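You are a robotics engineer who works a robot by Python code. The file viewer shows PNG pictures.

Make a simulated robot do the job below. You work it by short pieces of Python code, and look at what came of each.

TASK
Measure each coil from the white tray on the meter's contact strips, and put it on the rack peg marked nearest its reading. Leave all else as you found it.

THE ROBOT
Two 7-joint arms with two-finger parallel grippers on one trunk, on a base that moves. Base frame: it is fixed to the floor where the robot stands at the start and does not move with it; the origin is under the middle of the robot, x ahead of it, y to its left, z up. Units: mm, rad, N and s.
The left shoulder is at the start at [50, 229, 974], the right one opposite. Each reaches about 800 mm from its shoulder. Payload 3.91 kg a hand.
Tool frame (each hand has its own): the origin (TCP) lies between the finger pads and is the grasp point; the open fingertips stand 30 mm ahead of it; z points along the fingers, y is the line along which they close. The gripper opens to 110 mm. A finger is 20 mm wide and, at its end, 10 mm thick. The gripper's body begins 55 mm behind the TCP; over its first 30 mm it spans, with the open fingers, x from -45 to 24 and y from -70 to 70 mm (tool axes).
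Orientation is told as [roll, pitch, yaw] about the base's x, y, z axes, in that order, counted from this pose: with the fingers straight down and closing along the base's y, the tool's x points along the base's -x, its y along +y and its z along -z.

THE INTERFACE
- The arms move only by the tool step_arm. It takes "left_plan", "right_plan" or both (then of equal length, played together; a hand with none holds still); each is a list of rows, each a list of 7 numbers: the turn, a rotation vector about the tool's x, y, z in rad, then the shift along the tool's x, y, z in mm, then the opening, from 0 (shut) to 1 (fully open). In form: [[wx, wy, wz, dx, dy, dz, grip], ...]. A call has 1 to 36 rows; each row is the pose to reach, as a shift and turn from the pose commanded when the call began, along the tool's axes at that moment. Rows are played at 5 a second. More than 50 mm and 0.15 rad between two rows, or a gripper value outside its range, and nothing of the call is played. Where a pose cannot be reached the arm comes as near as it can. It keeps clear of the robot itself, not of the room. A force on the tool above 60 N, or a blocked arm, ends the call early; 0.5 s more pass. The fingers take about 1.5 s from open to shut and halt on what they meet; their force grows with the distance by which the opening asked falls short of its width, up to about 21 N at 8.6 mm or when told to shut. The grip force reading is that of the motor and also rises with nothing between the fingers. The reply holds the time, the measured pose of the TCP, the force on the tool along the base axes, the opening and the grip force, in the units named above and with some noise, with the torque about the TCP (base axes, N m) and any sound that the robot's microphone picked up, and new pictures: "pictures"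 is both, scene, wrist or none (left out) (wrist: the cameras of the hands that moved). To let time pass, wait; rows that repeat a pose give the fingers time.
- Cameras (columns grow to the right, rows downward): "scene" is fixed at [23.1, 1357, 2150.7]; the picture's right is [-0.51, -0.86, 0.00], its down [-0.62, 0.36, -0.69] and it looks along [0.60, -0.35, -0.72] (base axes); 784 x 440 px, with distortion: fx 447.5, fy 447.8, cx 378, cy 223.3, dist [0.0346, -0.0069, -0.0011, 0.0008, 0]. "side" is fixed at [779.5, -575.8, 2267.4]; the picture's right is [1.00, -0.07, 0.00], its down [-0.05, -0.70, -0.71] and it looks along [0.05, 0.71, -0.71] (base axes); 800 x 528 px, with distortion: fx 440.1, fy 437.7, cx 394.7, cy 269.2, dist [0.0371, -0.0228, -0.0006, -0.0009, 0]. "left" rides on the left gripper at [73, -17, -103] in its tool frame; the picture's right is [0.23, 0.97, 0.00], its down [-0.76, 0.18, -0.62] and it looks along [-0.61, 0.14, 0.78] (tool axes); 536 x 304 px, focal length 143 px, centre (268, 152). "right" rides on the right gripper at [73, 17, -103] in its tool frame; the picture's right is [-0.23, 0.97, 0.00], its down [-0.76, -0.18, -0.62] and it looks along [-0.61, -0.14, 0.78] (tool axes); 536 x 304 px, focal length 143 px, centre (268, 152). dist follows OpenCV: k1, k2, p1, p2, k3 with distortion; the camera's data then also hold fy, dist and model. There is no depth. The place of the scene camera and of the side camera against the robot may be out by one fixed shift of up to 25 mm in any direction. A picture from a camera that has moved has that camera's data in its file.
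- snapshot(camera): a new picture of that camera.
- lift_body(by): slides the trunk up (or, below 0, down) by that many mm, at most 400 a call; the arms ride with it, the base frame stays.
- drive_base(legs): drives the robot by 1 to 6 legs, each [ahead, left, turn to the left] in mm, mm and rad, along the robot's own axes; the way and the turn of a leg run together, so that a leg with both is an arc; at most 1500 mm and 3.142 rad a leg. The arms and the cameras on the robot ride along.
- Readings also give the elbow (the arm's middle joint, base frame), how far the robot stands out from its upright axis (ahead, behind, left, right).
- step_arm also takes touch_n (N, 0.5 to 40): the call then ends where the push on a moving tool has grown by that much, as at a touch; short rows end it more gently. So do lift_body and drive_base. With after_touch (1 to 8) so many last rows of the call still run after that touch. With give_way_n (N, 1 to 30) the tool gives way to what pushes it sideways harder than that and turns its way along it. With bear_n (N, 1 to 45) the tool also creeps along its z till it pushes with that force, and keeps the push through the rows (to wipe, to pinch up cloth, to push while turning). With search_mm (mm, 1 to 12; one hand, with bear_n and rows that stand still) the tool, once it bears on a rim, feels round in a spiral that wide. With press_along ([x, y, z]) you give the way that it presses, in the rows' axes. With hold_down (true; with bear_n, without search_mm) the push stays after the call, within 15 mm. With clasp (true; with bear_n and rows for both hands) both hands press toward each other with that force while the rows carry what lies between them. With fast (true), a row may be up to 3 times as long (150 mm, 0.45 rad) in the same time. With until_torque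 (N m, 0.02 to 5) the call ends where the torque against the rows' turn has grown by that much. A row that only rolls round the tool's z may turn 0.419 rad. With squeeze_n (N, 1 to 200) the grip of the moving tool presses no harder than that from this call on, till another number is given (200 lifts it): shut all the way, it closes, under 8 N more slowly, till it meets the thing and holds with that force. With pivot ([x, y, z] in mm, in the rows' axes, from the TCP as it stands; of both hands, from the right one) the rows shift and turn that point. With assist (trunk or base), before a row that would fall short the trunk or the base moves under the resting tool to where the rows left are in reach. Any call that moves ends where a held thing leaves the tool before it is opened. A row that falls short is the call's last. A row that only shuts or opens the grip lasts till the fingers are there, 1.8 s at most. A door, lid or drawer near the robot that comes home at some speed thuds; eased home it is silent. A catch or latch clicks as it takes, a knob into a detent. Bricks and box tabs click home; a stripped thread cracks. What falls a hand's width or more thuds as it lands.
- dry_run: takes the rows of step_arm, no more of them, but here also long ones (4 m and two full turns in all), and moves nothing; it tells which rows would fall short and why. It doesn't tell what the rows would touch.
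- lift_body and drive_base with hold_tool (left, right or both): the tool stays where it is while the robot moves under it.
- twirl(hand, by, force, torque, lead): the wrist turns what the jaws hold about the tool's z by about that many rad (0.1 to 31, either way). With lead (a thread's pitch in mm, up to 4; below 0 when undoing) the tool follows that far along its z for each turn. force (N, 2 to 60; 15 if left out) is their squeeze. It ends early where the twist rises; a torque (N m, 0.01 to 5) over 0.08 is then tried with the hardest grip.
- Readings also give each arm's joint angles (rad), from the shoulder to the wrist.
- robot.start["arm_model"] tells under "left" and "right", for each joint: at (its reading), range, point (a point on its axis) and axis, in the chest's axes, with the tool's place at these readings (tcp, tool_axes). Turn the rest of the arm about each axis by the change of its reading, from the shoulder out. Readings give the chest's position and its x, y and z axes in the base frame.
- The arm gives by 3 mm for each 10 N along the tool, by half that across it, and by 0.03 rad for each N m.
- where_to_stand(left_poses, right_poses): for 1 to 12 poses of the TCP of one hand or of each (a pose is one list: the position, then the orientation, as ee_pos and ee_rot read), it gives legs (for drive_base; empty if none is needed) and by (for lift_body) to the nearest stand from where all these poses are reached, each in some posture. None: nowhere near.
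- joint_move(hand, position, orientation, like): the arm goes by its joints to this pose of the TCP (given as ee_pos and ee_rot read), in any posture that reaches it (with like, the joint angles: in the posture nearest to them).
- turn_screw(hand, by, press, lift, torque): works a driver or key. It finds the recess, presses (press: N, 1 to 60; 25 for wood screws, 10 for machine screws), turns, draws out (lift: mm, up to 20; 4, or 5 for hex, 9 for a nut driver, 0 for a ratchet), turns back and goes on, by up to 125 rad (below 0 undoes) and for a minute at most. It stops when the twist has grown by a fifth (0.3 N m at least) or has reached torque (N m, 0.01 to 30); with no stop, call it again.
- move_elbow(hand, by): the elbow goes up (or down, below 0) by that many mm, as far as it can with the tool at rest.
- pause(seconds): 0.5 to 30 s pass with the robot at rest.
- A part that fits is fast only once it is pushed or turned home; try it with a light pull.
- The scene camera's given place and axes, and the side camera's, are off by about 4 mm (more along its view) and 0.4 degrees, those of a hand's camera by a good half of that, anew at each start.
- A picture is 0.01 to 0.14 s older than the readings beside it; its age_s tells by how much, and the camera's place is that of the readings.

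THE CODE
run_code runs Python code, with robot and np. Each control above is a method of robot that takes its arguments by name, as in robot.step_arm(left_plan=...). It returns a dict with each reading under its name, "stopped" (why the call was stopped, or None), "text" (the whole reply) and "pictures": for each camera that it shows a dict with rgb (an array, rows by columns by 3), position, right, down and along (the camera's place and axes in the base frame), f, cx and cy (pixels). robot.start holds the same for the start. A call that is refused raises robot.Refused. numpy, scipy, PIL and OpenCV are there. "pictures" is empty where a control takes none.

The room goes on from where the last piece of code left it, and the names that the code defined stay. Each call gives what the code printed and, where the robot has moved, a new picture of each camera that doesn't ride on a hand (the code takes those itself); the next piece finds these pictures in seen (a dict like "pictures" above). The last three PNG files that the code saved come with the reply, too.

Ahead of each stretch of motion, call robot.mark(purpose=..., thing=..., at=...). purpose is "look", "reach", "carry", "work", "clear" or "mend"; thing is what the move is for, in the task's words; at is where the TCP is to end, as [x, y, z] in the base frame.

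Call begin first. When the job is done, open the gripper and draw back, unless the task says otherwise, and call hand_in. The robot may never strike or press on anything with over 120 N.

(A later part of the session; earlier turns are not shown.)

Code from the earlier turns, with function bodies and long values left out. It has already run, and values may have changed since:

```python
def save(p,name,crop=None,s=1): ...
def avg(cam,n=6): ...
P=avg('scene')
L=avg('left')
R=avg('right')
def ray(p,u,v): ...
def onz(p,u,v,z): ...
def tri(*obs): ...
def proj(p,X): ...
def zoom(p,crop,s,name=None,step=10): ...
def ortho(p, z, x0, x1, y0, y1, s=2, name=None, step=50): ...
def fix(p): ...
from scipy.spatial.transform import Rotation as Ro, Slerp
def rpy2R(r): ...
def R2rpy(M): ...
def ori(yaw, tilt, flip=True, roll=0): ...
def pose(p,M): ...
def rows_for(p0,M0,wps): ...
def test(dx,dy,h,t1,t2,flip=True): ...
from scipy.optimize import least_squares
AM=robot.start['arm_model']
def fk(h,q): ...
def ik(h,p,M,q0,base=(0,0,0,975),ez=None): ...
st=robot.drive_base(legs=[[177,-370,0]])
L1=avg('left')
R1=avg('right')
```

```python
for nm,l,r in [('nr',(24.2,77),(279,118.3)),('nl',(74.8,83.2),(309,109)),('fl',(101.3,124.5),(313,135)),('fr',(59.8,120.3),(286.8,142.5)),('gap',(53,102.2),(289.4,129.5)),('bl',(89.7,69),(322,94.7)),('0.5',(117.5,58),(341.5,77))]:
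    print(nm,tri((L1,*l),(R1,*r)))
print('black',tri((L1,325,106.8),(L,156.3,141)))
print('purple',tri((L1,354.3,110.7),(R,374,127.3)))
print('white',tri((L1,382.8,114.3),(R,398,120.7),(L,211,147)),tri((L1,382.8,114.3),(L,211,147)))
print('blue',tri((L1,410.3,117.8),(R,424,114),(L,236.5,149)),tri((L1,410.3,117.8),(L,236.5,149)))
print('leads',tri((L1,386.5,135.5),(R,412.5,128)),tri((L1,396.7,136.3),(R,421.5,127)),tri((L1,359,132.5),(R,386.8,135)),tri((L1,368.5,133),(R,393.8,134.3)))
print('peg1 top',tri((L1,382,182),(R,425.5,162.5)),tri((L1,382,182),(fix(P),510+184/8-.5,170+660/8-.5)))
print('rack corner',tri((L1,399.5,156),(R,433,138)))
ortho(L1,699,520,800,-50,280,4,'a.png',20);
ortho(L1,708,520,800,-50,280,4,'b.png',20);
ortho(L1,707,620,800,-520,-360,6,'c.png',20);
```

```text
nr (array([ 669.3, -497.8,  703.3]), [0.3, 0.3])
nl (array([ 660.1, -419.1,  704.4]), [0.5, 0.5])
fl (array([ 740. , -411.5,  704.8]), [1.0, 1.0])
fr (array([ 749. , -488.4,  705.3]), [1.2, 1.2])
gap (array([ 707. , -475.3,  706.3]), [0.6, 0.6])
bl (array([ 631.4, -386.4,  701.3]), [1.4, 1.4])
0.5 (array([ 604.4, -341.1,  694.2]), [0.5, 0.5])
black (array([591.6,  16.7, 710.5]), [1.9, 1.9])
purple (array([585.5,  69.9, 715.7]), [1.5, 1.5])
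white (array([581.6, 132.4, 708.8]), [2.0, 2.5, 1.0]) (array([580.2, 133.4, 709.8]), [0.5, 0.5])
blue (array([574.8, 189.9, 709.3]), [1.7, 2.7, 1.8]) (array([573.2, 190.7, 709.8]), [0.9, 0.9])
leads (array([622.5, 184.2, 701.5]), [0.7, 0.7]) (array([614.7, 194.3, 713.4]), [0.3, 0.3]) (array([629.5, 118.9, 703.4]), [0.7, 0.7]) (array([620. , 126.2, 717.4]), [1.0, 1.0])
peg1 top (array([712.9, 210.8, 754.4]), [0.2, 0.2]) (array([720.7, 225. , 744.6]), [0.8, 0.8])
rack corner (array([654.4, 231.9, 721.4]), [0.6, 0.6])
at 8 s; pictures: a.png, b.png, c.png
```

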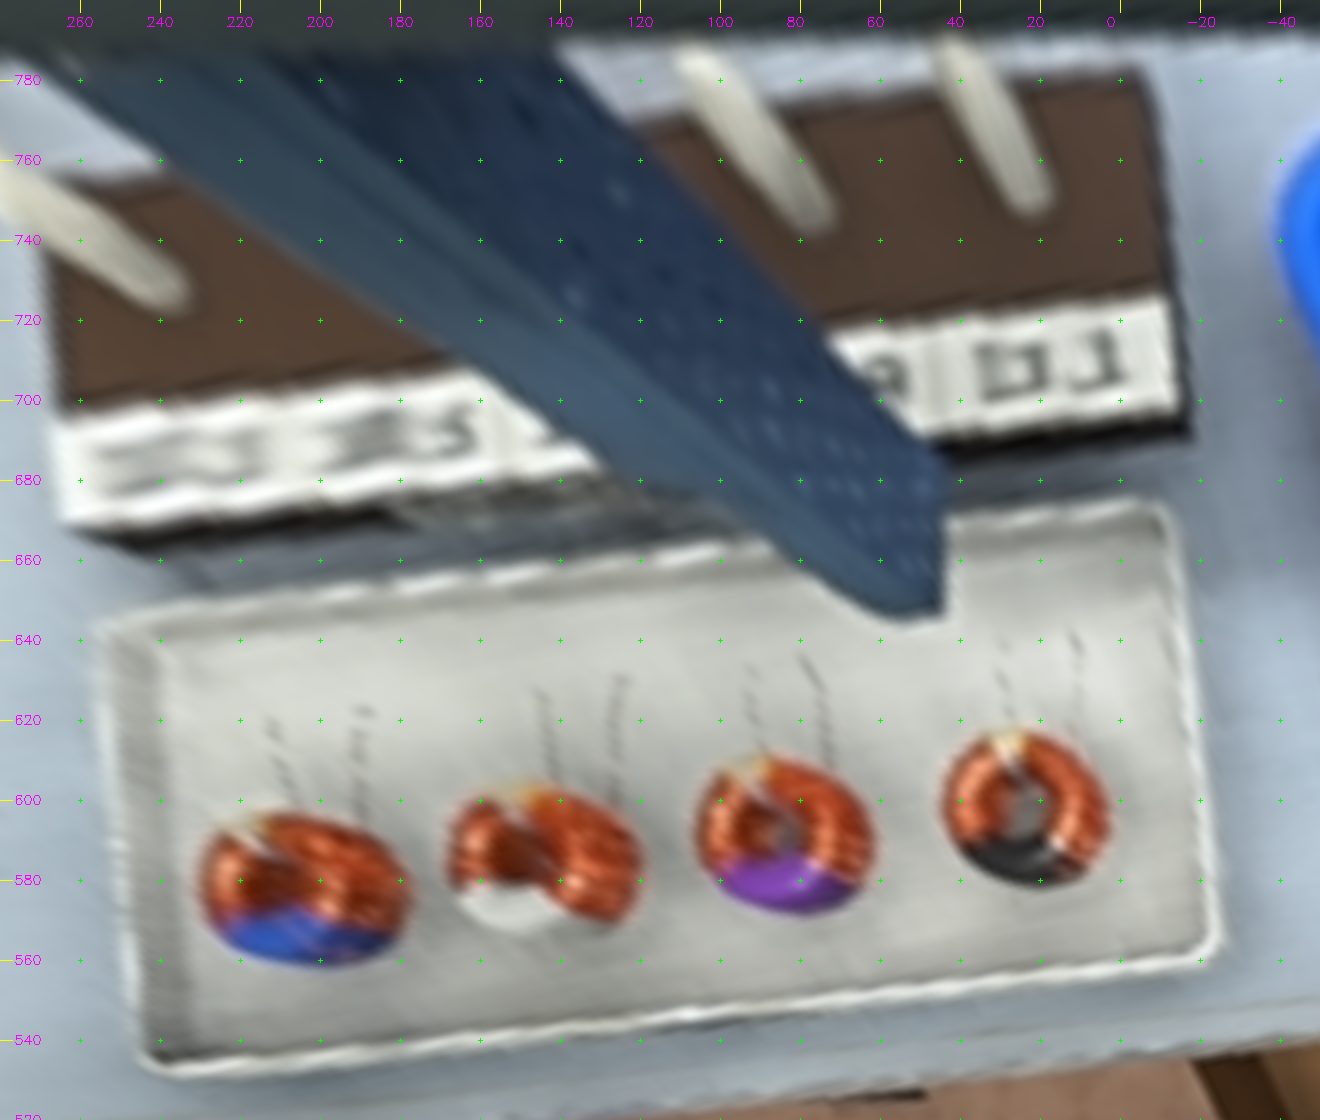

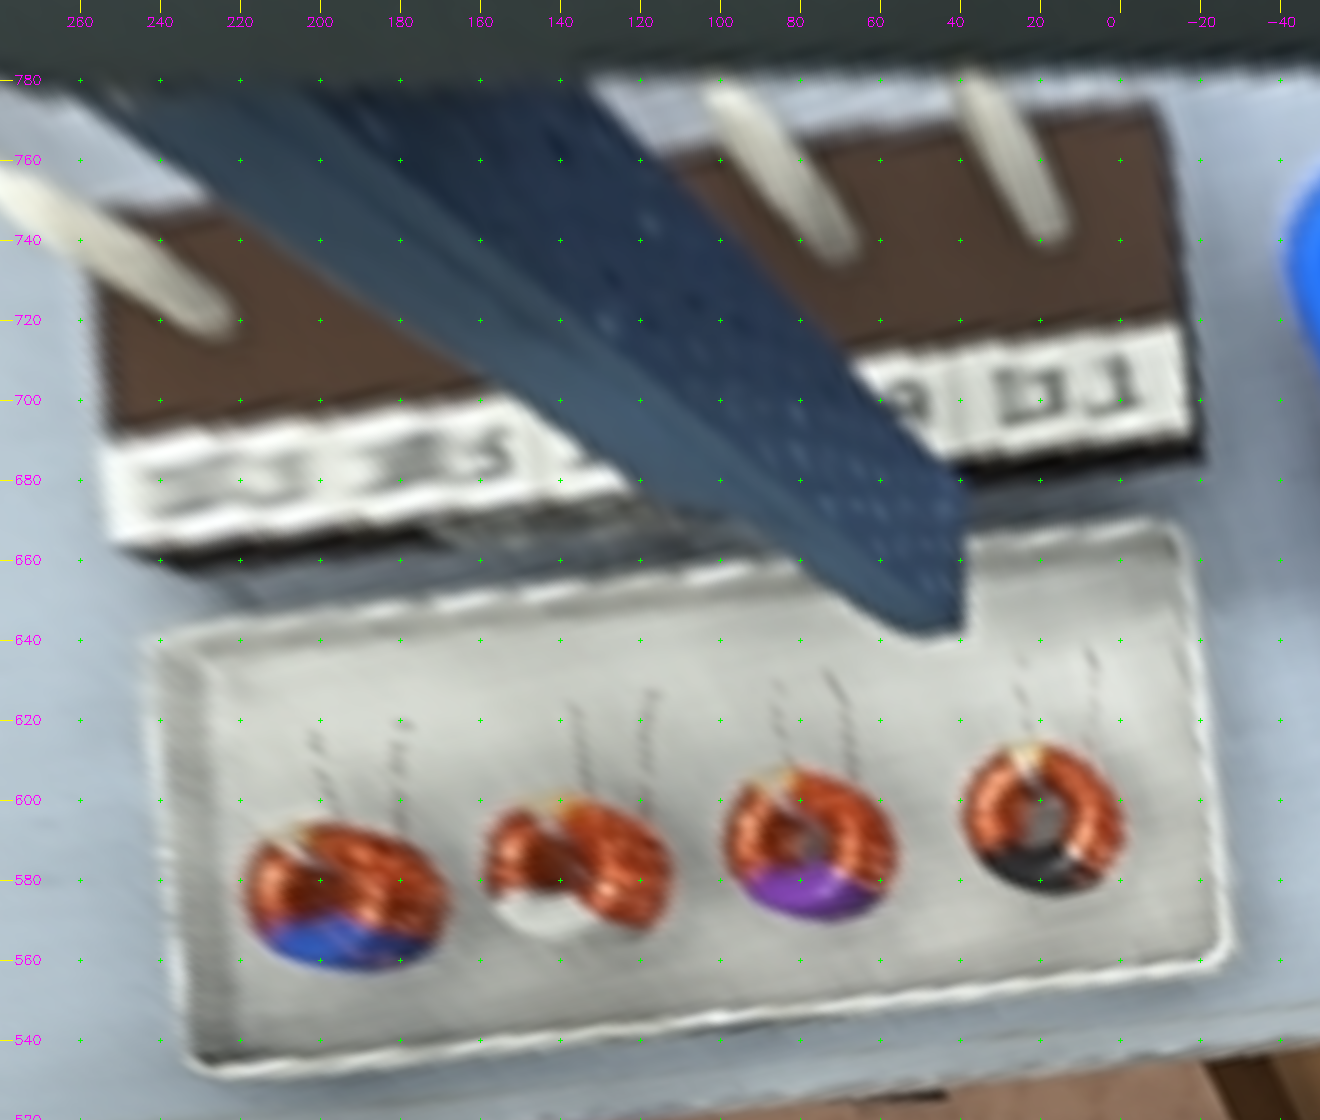

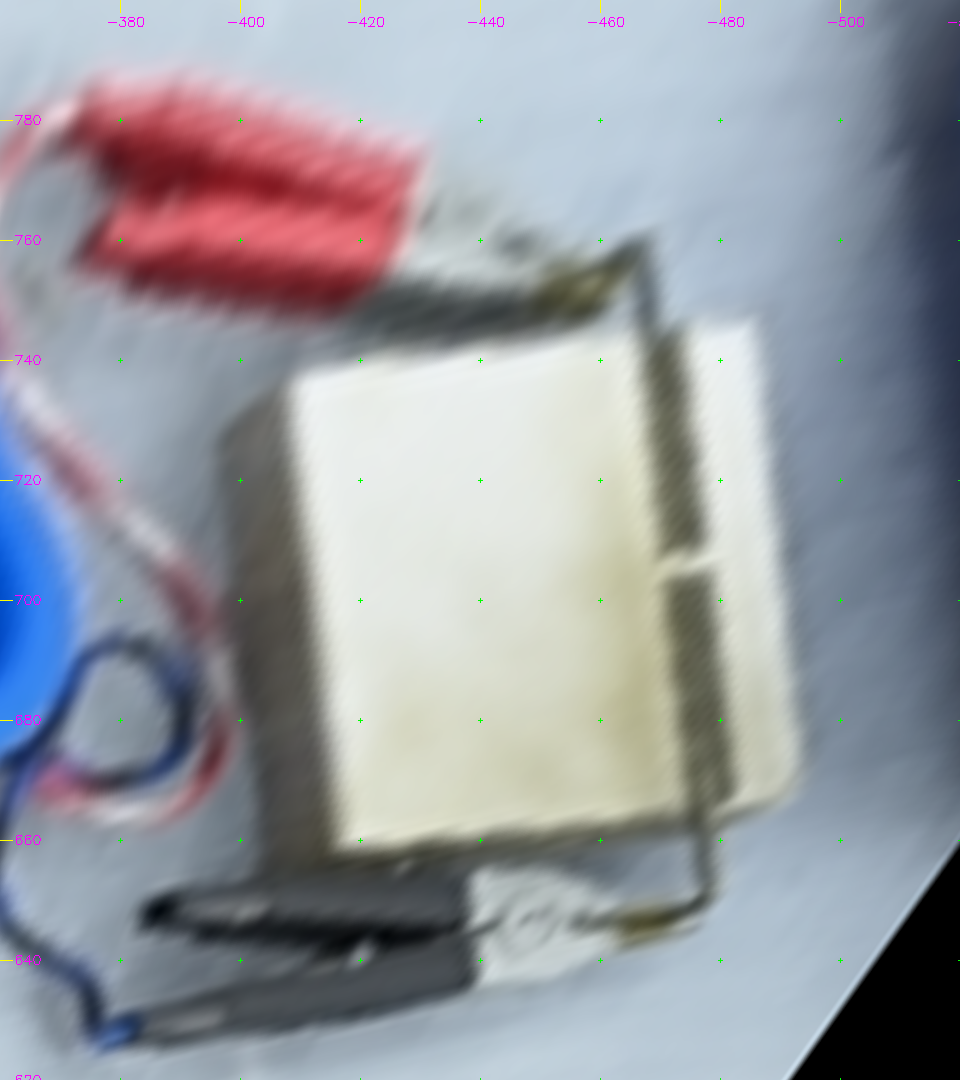

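```python
BASE=(161.2,-328.3,0.009,975)
q=np.array([1.1,1.3,-1.3,2.0,-2.0,1.2,0.9])
for nm,p,yw,t in [('c4up',(585,15,836),6,25),('coil4',(585,15,726),6,25),('coil1',(566,190,726),6,25),('measup',(702,-425,820),-84,20),('meas',(702,-425,740),-84,20),('meas',(702,-425,750),-84,0),('peg1up',(710,222,810),6,25),('peg1',(710,222,735),6,25),('peg5',(733,15,735),6,25)]:
    q,e,el=ik('left',p,ori(yw,t),q,BASE)
    if nm=='c4up': qA=q
    print(' ',nm,q.round(2),round(e,1),el.round(0))
qs=np.array(st['left_joint angles'])
for s in np.linspace(0,1,11):
    a,B,pts=fk('left',qs+(qA-qs)*s); print((a+[161,-328,975]).round(0),B[:,2].round(2),(a+B@[73,-17,-103]+[161,-328,975]).round(0))
zoom(L,(0,190,130,275),9,'a.png');zoom(P,(560,145,615,195),18,'b.png');zoom(L1,(60,170,140,240),12,'c.png');
```

```text
c4up [ 1.29  1.38 -1.15  2.19 -1.86  1.45  0.89] 0.0 [282. 203. 962.]
  coil4 [ 1.08  1.37 -1.31  2.16 -2.14  1.18  0.98] 0.0 [280. 202. 941.]
  coil1 [ 1.07  1.67 -1.36  1.84 -1.76  0.87  0.35] 0.0 [199. 211. 984.]
  measup [ 1.52 -0.01 -1.38  1.02 -1.56  1.39 -0.46] 0.0 [ 519. -120.  962.]
  meas [ 1.39 -0.01 -1.45  1.   -1.62  1.27 -0.5 ] 0.0 [ 514. -120.  922.]
  meas [ 1.49 -0.28 -1.55  0.64 -1.65  1.54 -0.56] 0.0 [ 502. -201.  952.]
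  peg1up [ 1.47  1.22 -1.4   1.21 -1.67  1.19  0.09] 0.0 [331. 187. 966.]
  peg1 [ 1.33  1.2  -1.45  1.18 -1.65  1.01  0.09] 0.0 [333. 184. 946.]
  peg5 [ 1.36  0.99 -1.48  1.56 -1.98  1.15  0.75] 0.0 [391. 150. 937.]
[596. -95. 870.] [-0.  0. -1.] [ 523. -112.  973.]
[674. -91. 885.] [ 0.45 -0.04 -0.89] [ 564. -112.  946.]
[735. -81. 937.] [ 0.81 -0.04 -0.59] [609. -99. 941.]
[ 760.  -82. 1008.] [ 0.98 -0.11 -0.19] [644. -84. 955.]
[ 746. -103. 1070.] [ 0.95 -0.28  0.17] [662. -73. 979.]
[ 706. -142. 1095.] [ 0.78 -0.53  0.33] [664. -70. 999.]
[ 659. -179. 1072.] [ 0.58 -0.78  0.23] [ 654.  -70. 1006.]
[ 622. -192. 1007.] [ 0.44 -0.89 -0.08] [642. -66. 997.]
[ 604. -162.  927.] [ 0.39 -0.79 -0.48] [631. -49. 979.]
[597. -89. 862.] [ 0.41 -0.45 -0.8 ] [621. -15. 963.]
[588.  11. 836.] [ 0.42  0.04 -0.91] [609.  31. 960.]
at 8 s; pictures: a.png, b.png, c.png
```

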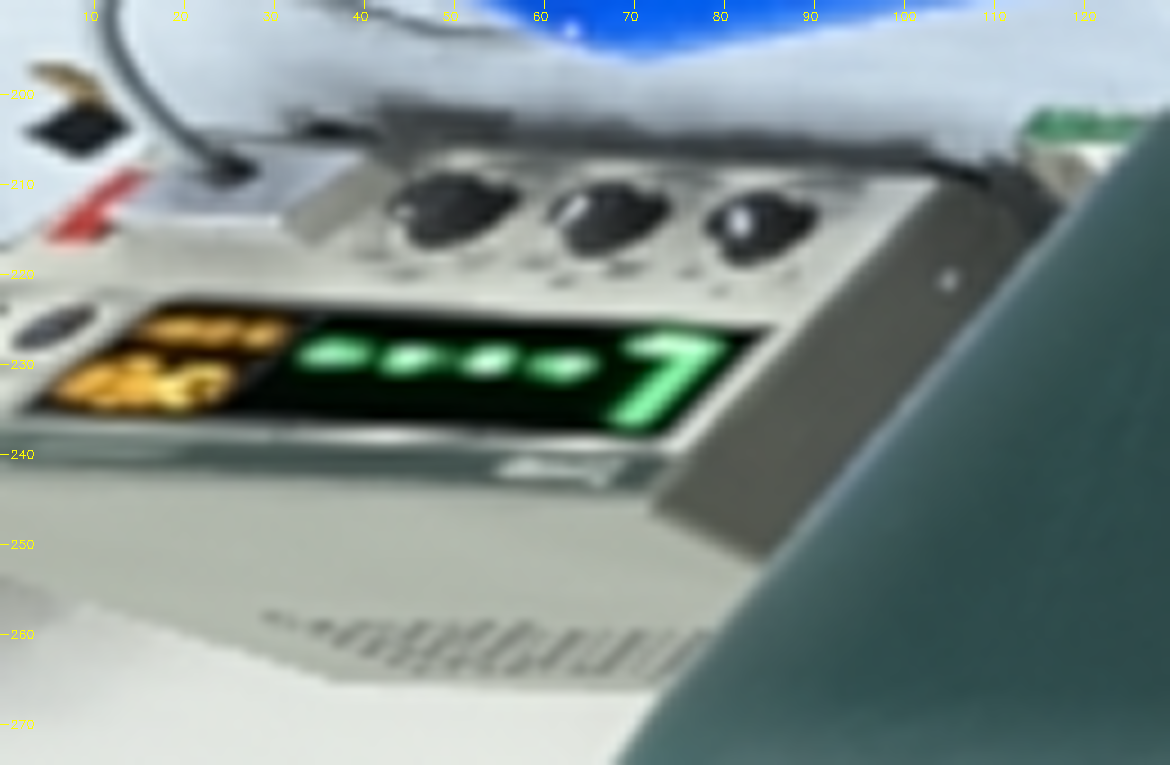

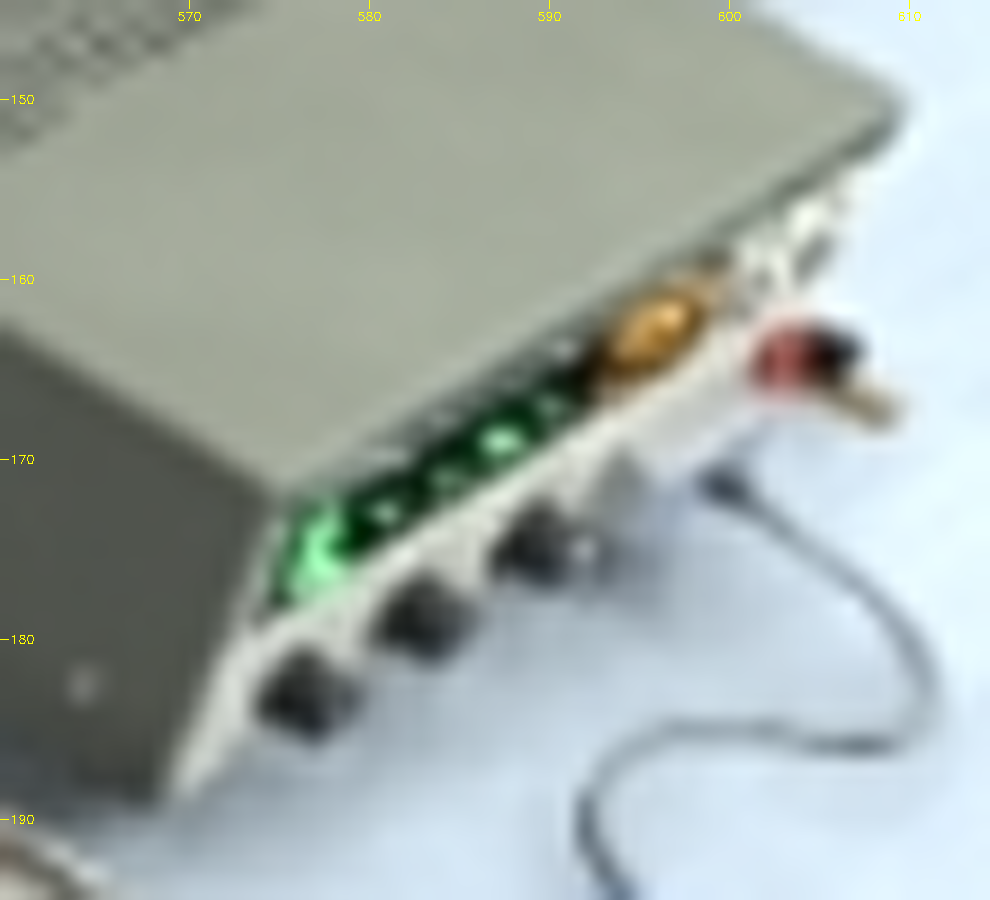

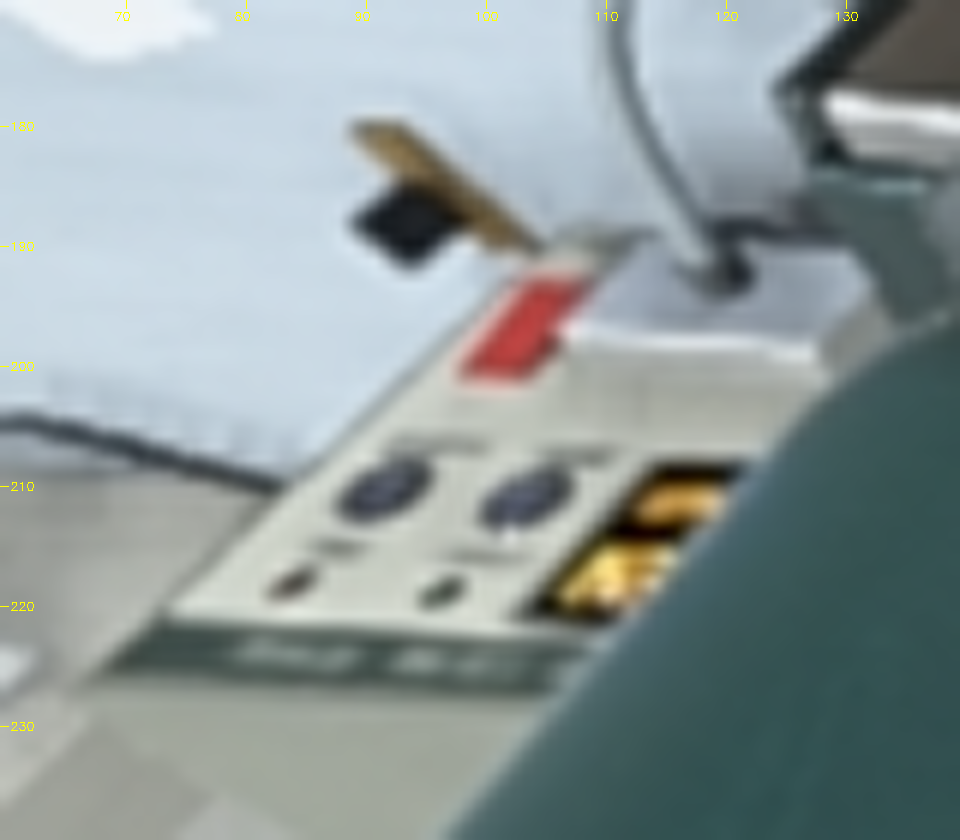

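```python
robot.mark(purpose='reach',thing='black-taped coil in the white tray',at=[585,15,836])
try:
    st=robot.joint_move(hand='left',position=[585,15,836],orientation=[float(v) for v in R2rpy(ori(6,25))],like=[float(v) for v in qA])
    print(st['text'])
    L2=avg('left'); save(L2,'a.png',s=2.5); ortho(L2,708,520,800,-50,280,4,'b.png',20)
except robot.Refused as e: print('refused',e)
```

```text
clock: 12.8
left_ee_pos: [585.5, 14.7, 836.7]
left_ee_rot: [-0.002, 0.437, -3.036]
left_contact_force: [-0.1, 0.9, 0.1]
left_torque: [0.04, 0.02, 0.02]
left_finger_gap: 109.9
left_gripper_force: 0.0
left_joint angles: [1.274, 1.375, -1.124, 2.187, -1.869, 1.454, 0.89]
left_elbow: [283.4, 202.2, 960.0]
right_ee_pos: [573.0, -505.9, 953.8]
right_ee_rot: [0.001, 0.0, 0.008]
right_contact_force: [0.1, -0.6, 0.0]
right_torque: [-0.03, -0.02, -0.02]
right_finger_gap: 109.9
right_gripper_force: 0.1
right_joint angles: [1.695, 0.737, -1.166, 1.841, -1.333, 2.011, -1.963]
right_elbow: [455.3, -749.6, 1012.4]
trunk travel left (down, up): [-194.0, 309.0]
robot x, y, heading: [162.8, -326.5, 0.006]
stands out: [469.0, 295.0, 595.0, 493.0]
chest position: [161.2, -328.3, 975.4]
chest axes: [[1.0, 0.0091, 0.0], [-0.0091, 1.0, 0.0], [0.0, 0.0, 1.0]]
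stops so far: 1
at 13 s; pictures: scene, side, a.png, b.png
```

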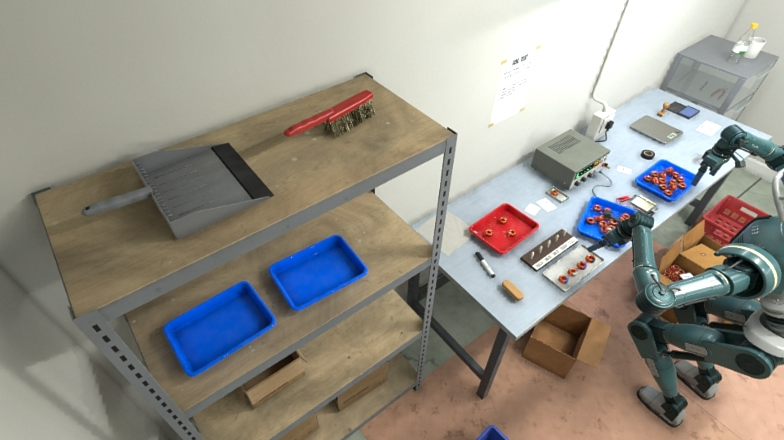

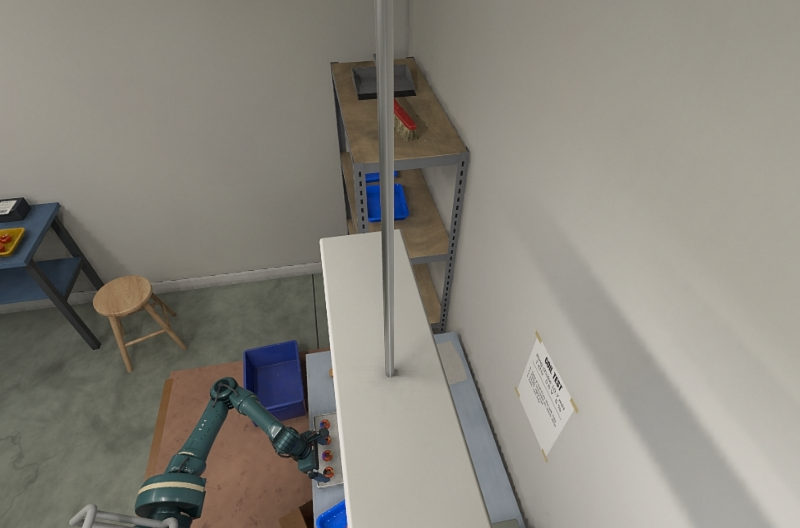

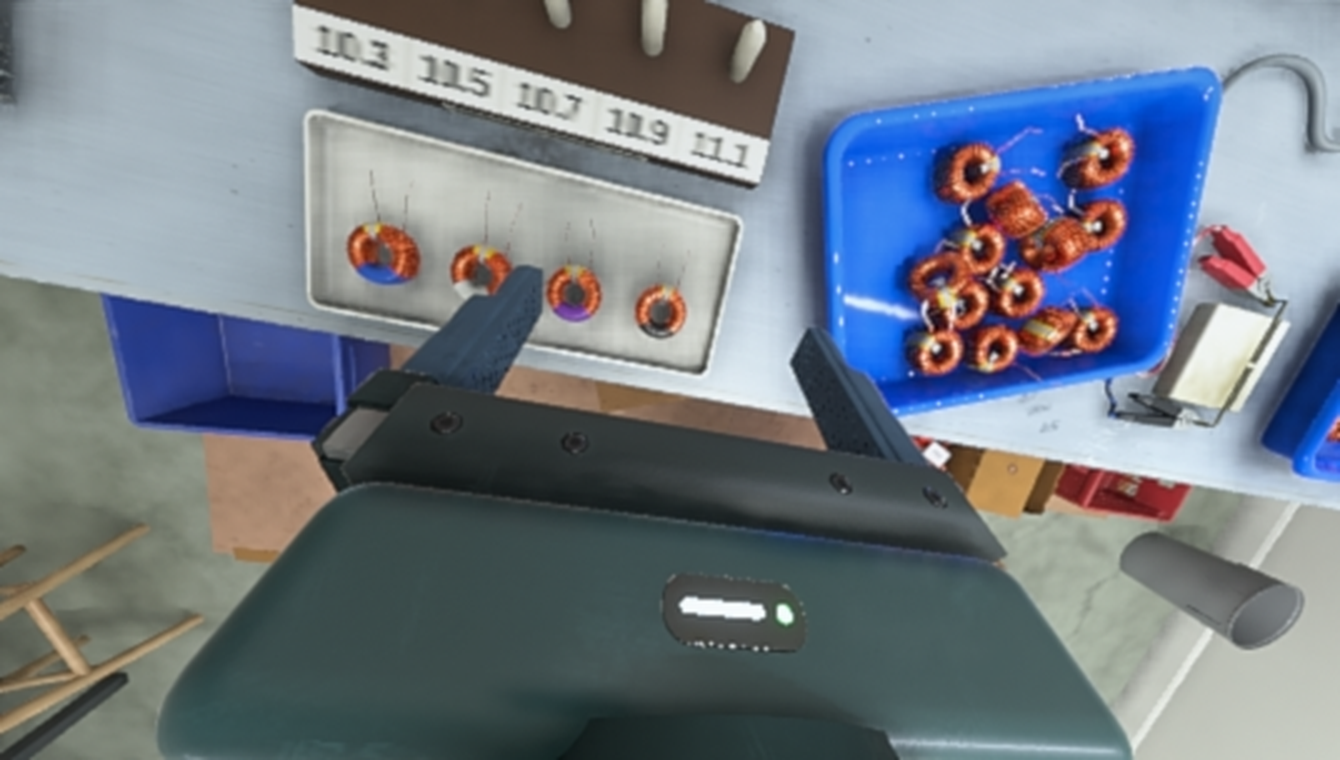

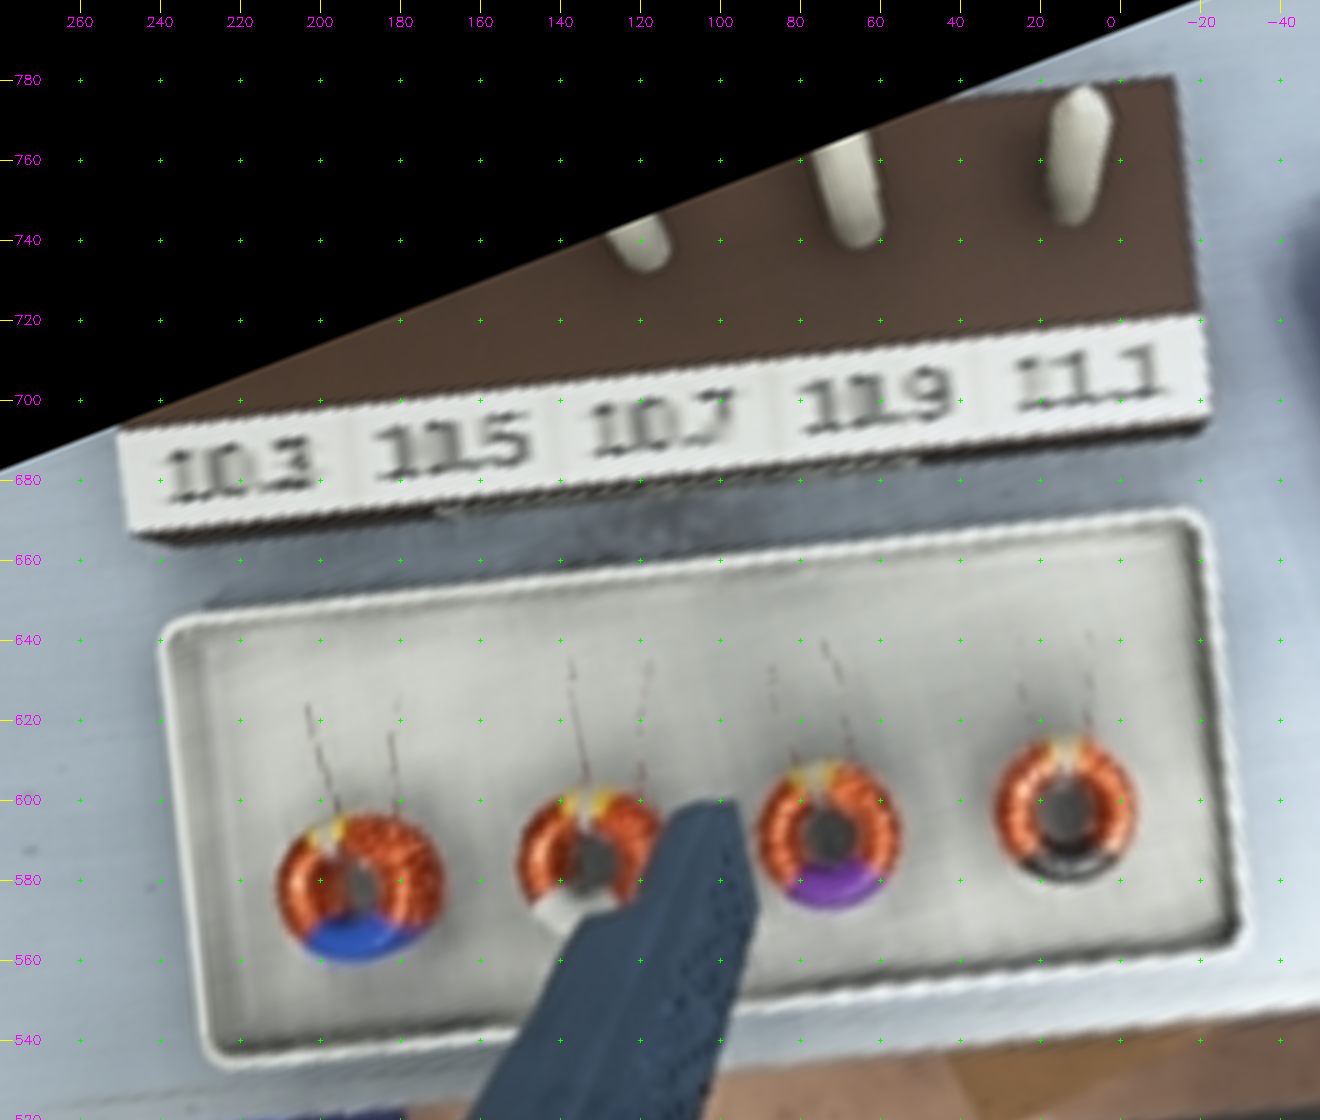

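```python
def avg(cam,n=6):
    ps=[robot.snapshot(camera=cam)['pictures'][cam] for i in range(n)]
    p=dict(ps[-1]); p['rgb']=np.mean([q['rgb'].astype(float) for q in ps],0).round().astype(np.uint8)
    for k in ('position','right','down','along'): p[k]=np.mean([q[k] for q in ps],0)
    p['sd']=np.std([q['position'] for q in ps],0)
    return p
L2=avg('left');print({k:v for k,v in L2.items() if k!='rgb'})
zoom(L2,(110,0,330,160),6,'a.png');zoom(L2,(400,80,536,185),9,'b.png');zoom(L2,(235,0,325,155),8,'c.png');
```

```text
{'position': array([604.9,  33.5, 960.6]), 'right': array([ 0.308, -0.947,  0.094]), 'down': array([-0.93 , -0.279,  0.239]), 'along': array([-0.2  , -0.161, -0.967]), 'f': 143.2, 'cx': 268.0, 'cy': 152.0, 'age_s': 0.024, 'sd': array([0., 0., 0.])}
at 13 s; pictures: a.png, b.png, c.png
```

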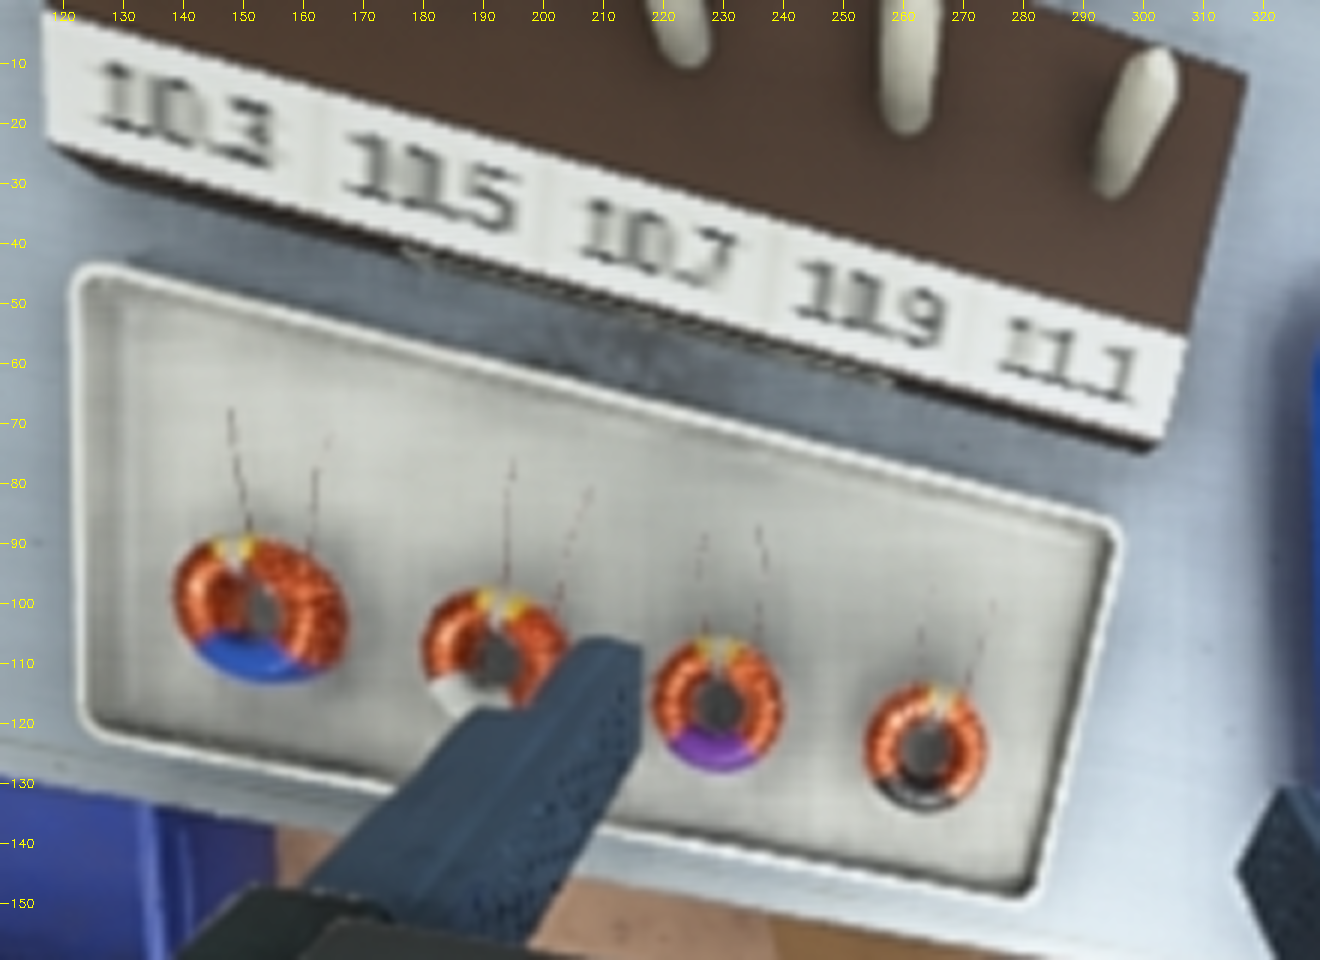

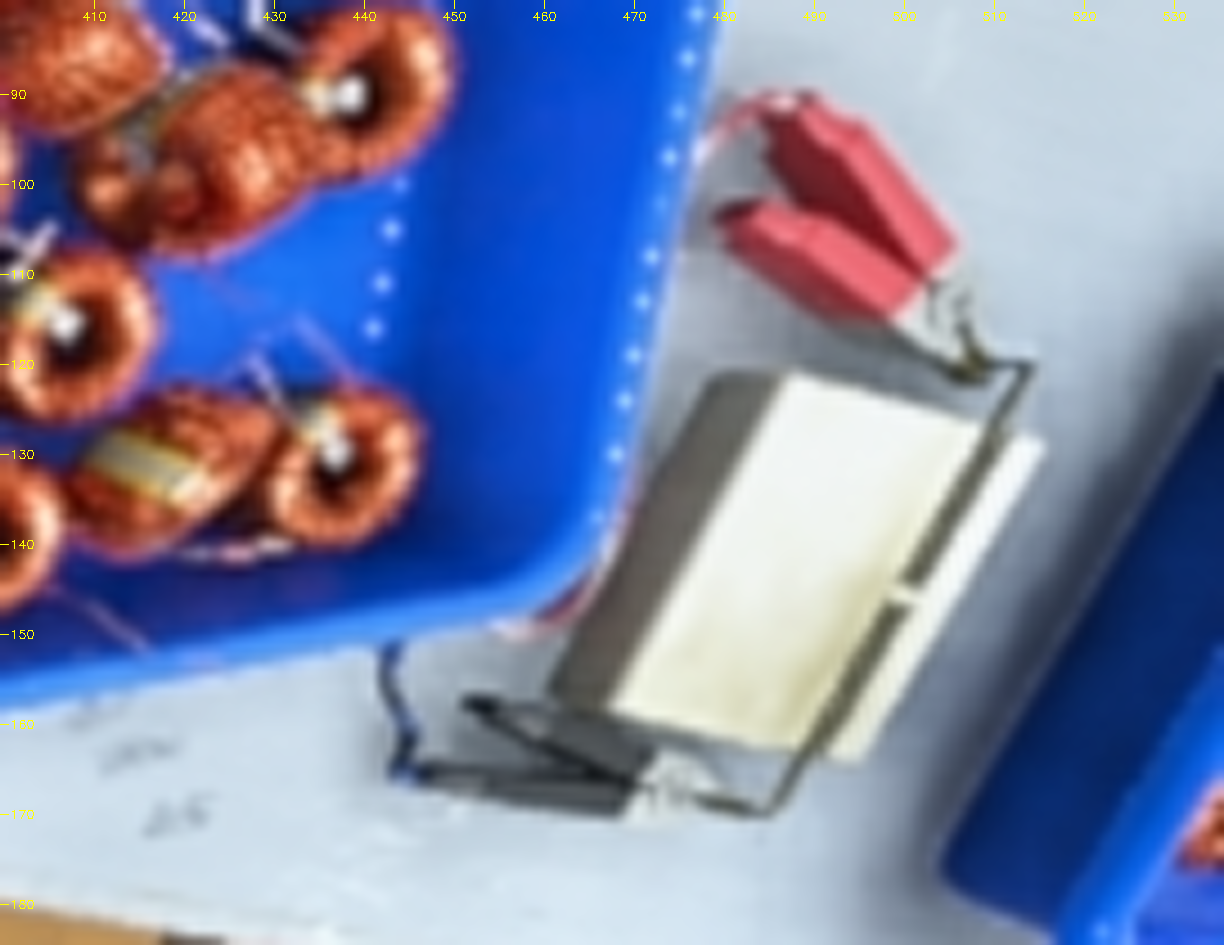

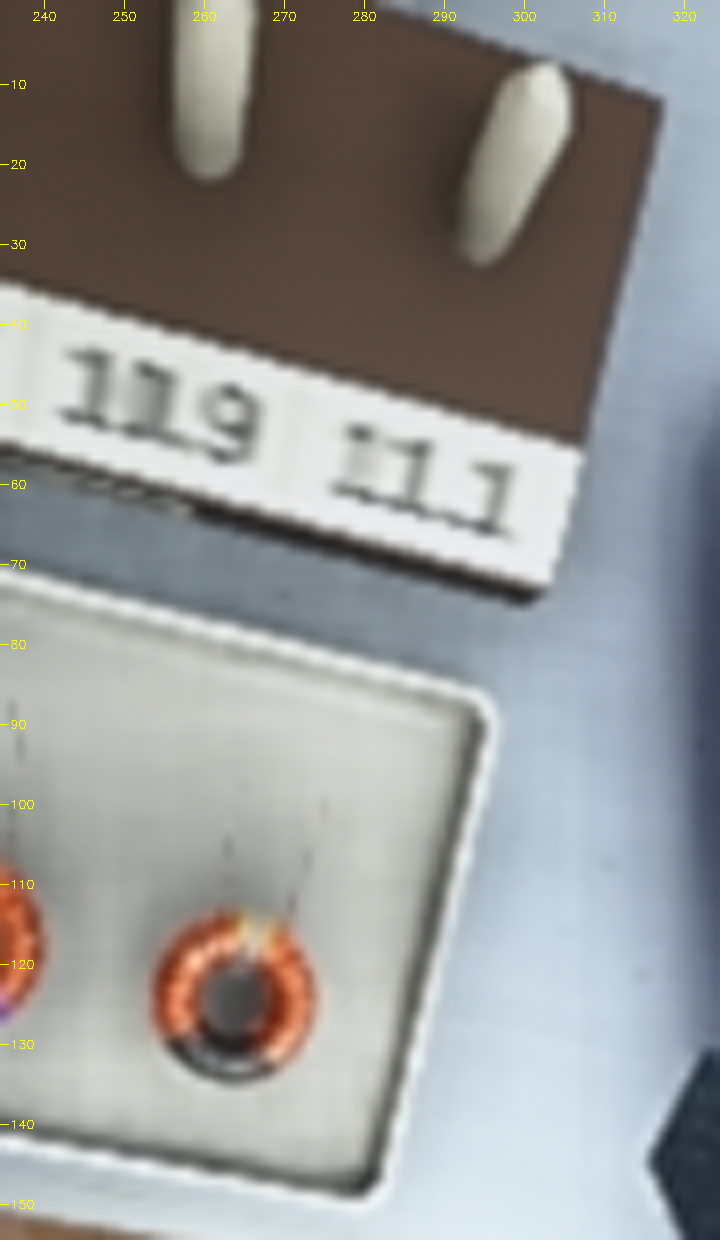

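```python
PICS={'L':(L,0),'L1':(L1,0),'L2':(L2,0),'R':(R,1),'R1':(R1,1)}
OBS={
'nr':{'L1':(24.2,77),'R1':(279,118.3),'L2':(494.8,164.2)},
'nl':{'L1':(74.8,83.2),'R1':(309,109),'L2':(466.8,158.3)},
'fl':{'L1':(101.3,124.5),'R1':(313,135),'L2':(486.8,120.7)},
'fr':{'L1':(59.8,120.3),'R1':(286.8,142.5),'L2':(516,128.7)},
'gap':{'L1':(53,102.2),'R1':(289.4,129.5),'L2':(499.8,145.6)},
'bl':{'L1':(89.7,69),'R1':(322,94.7),'L2':(444.7,165.3)},
'0.5':{'L1':(117.5,58),'R1':(341.5,77),'L2':(419.5,170.3)},
'flb':{'L1':(105.7,121.3),'L2':(478.7,120.7)},
'black':{'L1':(325,106.8),'L':(156.3,141),'L2':(263.7,124)},
'purple':{'L1':(354.3,110.7),'R':(374,127.3),'L2':(229.2,116.8)},
'white':{'L1':(382.8,114.3),'R':(398,120.7),'L':(211,147),'L2':(192.2,109)},
'blue':{'L1':(410.3,117.8),'R':(424,114),'L':(236.5,149),'L2':(152.8,101)},
'rk_nl':{'L1':(399.5,156),'R':(433,138),'L2':(117.3,22.8)},
'rk_nr':{'L1':(289.3,143.7),'L2':(303.2,72.6)},
'rk_lr':{'L1':(286.8,153.5),'L2':(307.3,55.6)},
'peg5b':{'L1':(296,164),'L2':(294.9,29.3)},
'peg5t':{'L1':(298.8,174),'L2':(302.7,8.3)},
'peg4b':{'L1':(316.5,166.2),'L2':(260.5,18.5)},
'lb1':{'L1':(386.5,135.5),'R':(412.5,128),'L2':(164.3,72)},
'lb2':{'L1':(396.7,136.3),'L2':(147.7,67.3)},
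'lw1':{'L1':(359,132.5),'R':(386.8,135),'L2':(208,80.3)},
'lw2':{'L1':(368.5,133),'L2':(195,75.5)},
'lp1':{'L1':(340,130.3),'L2':(235.7,87)},
}
def corr(p,x):
    q=dict(p);A=np.array([p['right'],p['down'],p['along']]).T
    q['position']=np.array(p['position'])+A@x[:3]
    B=A@Ro.from_rotvec(x[3:6]).as_matrix()
    q['right'],q['down'],q['along']=B.T
    return q
def bundle():
    names=list(OBS);pn=list(PICS)
    X0=np.array([tri(*[(PICS[k][0],*uv) for k,uv in OBS[n].items()])[0] for n in names])
    def un(v): return v[:12].reshape(2,6),v[12:12+6*len(pn)].reshape(-1,6),v[12+6*len(pn):].reshape(-1,3)
    def f(v):
        m,e,X=un(v)
        C={k:corr(corr(PICS[k][0],m[PICS[k][1]]),e[i]) for i,k in enumerate(pn)}
        r=[(m/np.r_[[1.5]*3,[.003]*3]).ravel(),(e/np.r_[[.4]*3,[.001]*3]).ravel()]
        for n,x in zip(names,X):
            for k,uv in OBS[n].items(): r.append((proj(C[k],x)-uv)/(1.0 if n[0]=='l' else .35))
        return np.concatenate(r)
    s=least_squares(f,np.r_[np.zeros(12+6*len(pn)),X0.ravel()],x_scale='jac',loss='soft_l1')
    m,e,X=un(s.x)
    print('mount',m,'cost',s.cost,len(s.fun)-len(s.x));print(e)
    return m,dict(zip(names,X))
MT,PT=bundle()
for k,v in PT.items(): print(k,v.round(1))
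```

```text
mount [[-1.202  1.862  0.274 -0.001 -0.001 -0.002]
 [ 1.069  0.304  0.359 -0.     0.003 -0.001]] cost 22.375691901890903 55
[[ 0.085  0.228  0.072 -0.     0.    -0.   ]
 [-0.139 -0.169 -0.129  0.    -0.001  0.001]
 [-0.019  0.041  0.072 -0.     0.    -0.001]
 [ 0.019 -0.016 -0.035  0.     0.    -0.   ]
 [ 0.043  0.037  0.061 -0.     0.     0.   ]]
nr [ 669.5 -495.4  708.2]
nl [ 660.2 -417.7  708.6]
fl [ 739.3 -410.2  708.2]
fr [ 747.6 -486.2  709.5]
gap [ 706.4 -473.3  710.4]
bl [ 631.5 -385.9  704. ]
0.5 [ 605.1 -340.7  698.1]
flb [ 739.9 -413.1  695.5]
black [595.1  15.3 712.2]
purple [589.   73.5 711.4]
white [582.7 132.  710.4]
blue [576.  189.7 710.6]
rk_nl [663.1 246.1 711.4]
rk_nr [692.9 -20.7 710.4]
rk_lr [717.1 -17.8 713.1]
peg5b [740.9  13.5 716.3]
peg5t [745.2  15.3 750.8]
peg4b [734.8  64.8 717.3]
lb1 [624.  186.4 700. ]
lb2 [622.1 210.9 698.8]
lw1 [633.4 122.1 699.7]
lw2 [632.9 144.1 696.9]
lp1 [638.   77.  701.7]
at 13 s; pictures: none, as the robot has not moved
```

```python
def cur(h='left'): return np.array(st[h+'_ee_pos'],float),rpy2R(st[h+'_ee_rot'])
def intool(p,pos,M):
    q=dict(p);q['position']=M.T@(np.array(p['position'])-pos)
    for k in ('right','down','along'): q[k]=M.T@np.array(p[k])
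    return q
Lt=intool(corr(L2,MT[0]),*cur())
print(intool(L2,*cur())['position'],intool(L,np.array(robot.start['left_ee_pos']),rpy2R(robot.start['left_ee_rot']))['position'],Lt['position'])
def ony(p,u,v,y):
    o,d=ray(p,u,v); return (o+d*(y-o[1])/d[1]).round(1)
for uv in [(216.3,107.5),(216.3,123.5),(198,157),(185,150)]: print(ony(Lt,*uv,-55))
for uv in [(323,131),(315.5,144.5),(331,180),(353,182)]: print(ony(Lt,*uv,55))
zoom(L1,(155,98,230,165),12,'a.png');zoom(L1,(305,122,380,190),12,'b.png');
ortho(corr(L2,MT[0]),711,540,660,-30,230,5,'c.png',10);
```

```text
[  71.712  -16.857 -103.22 ] [  75.087  -16.881 -103.091] [  69.852  -17.658 -104.161]
[  7.  -55.   31.6]
[-10.9 -55.   32.2]
[-14.2 -55.  -18.3]
[  6.3 -55.  -35.2]
[ 9.1 55.  26.5]
[-8.9 55.  26.9]
[ -9.1  55.  -24.3]
[  9.2  55.  -41.2]
at 13 s; pictures: a.png, b.png, c.png
```

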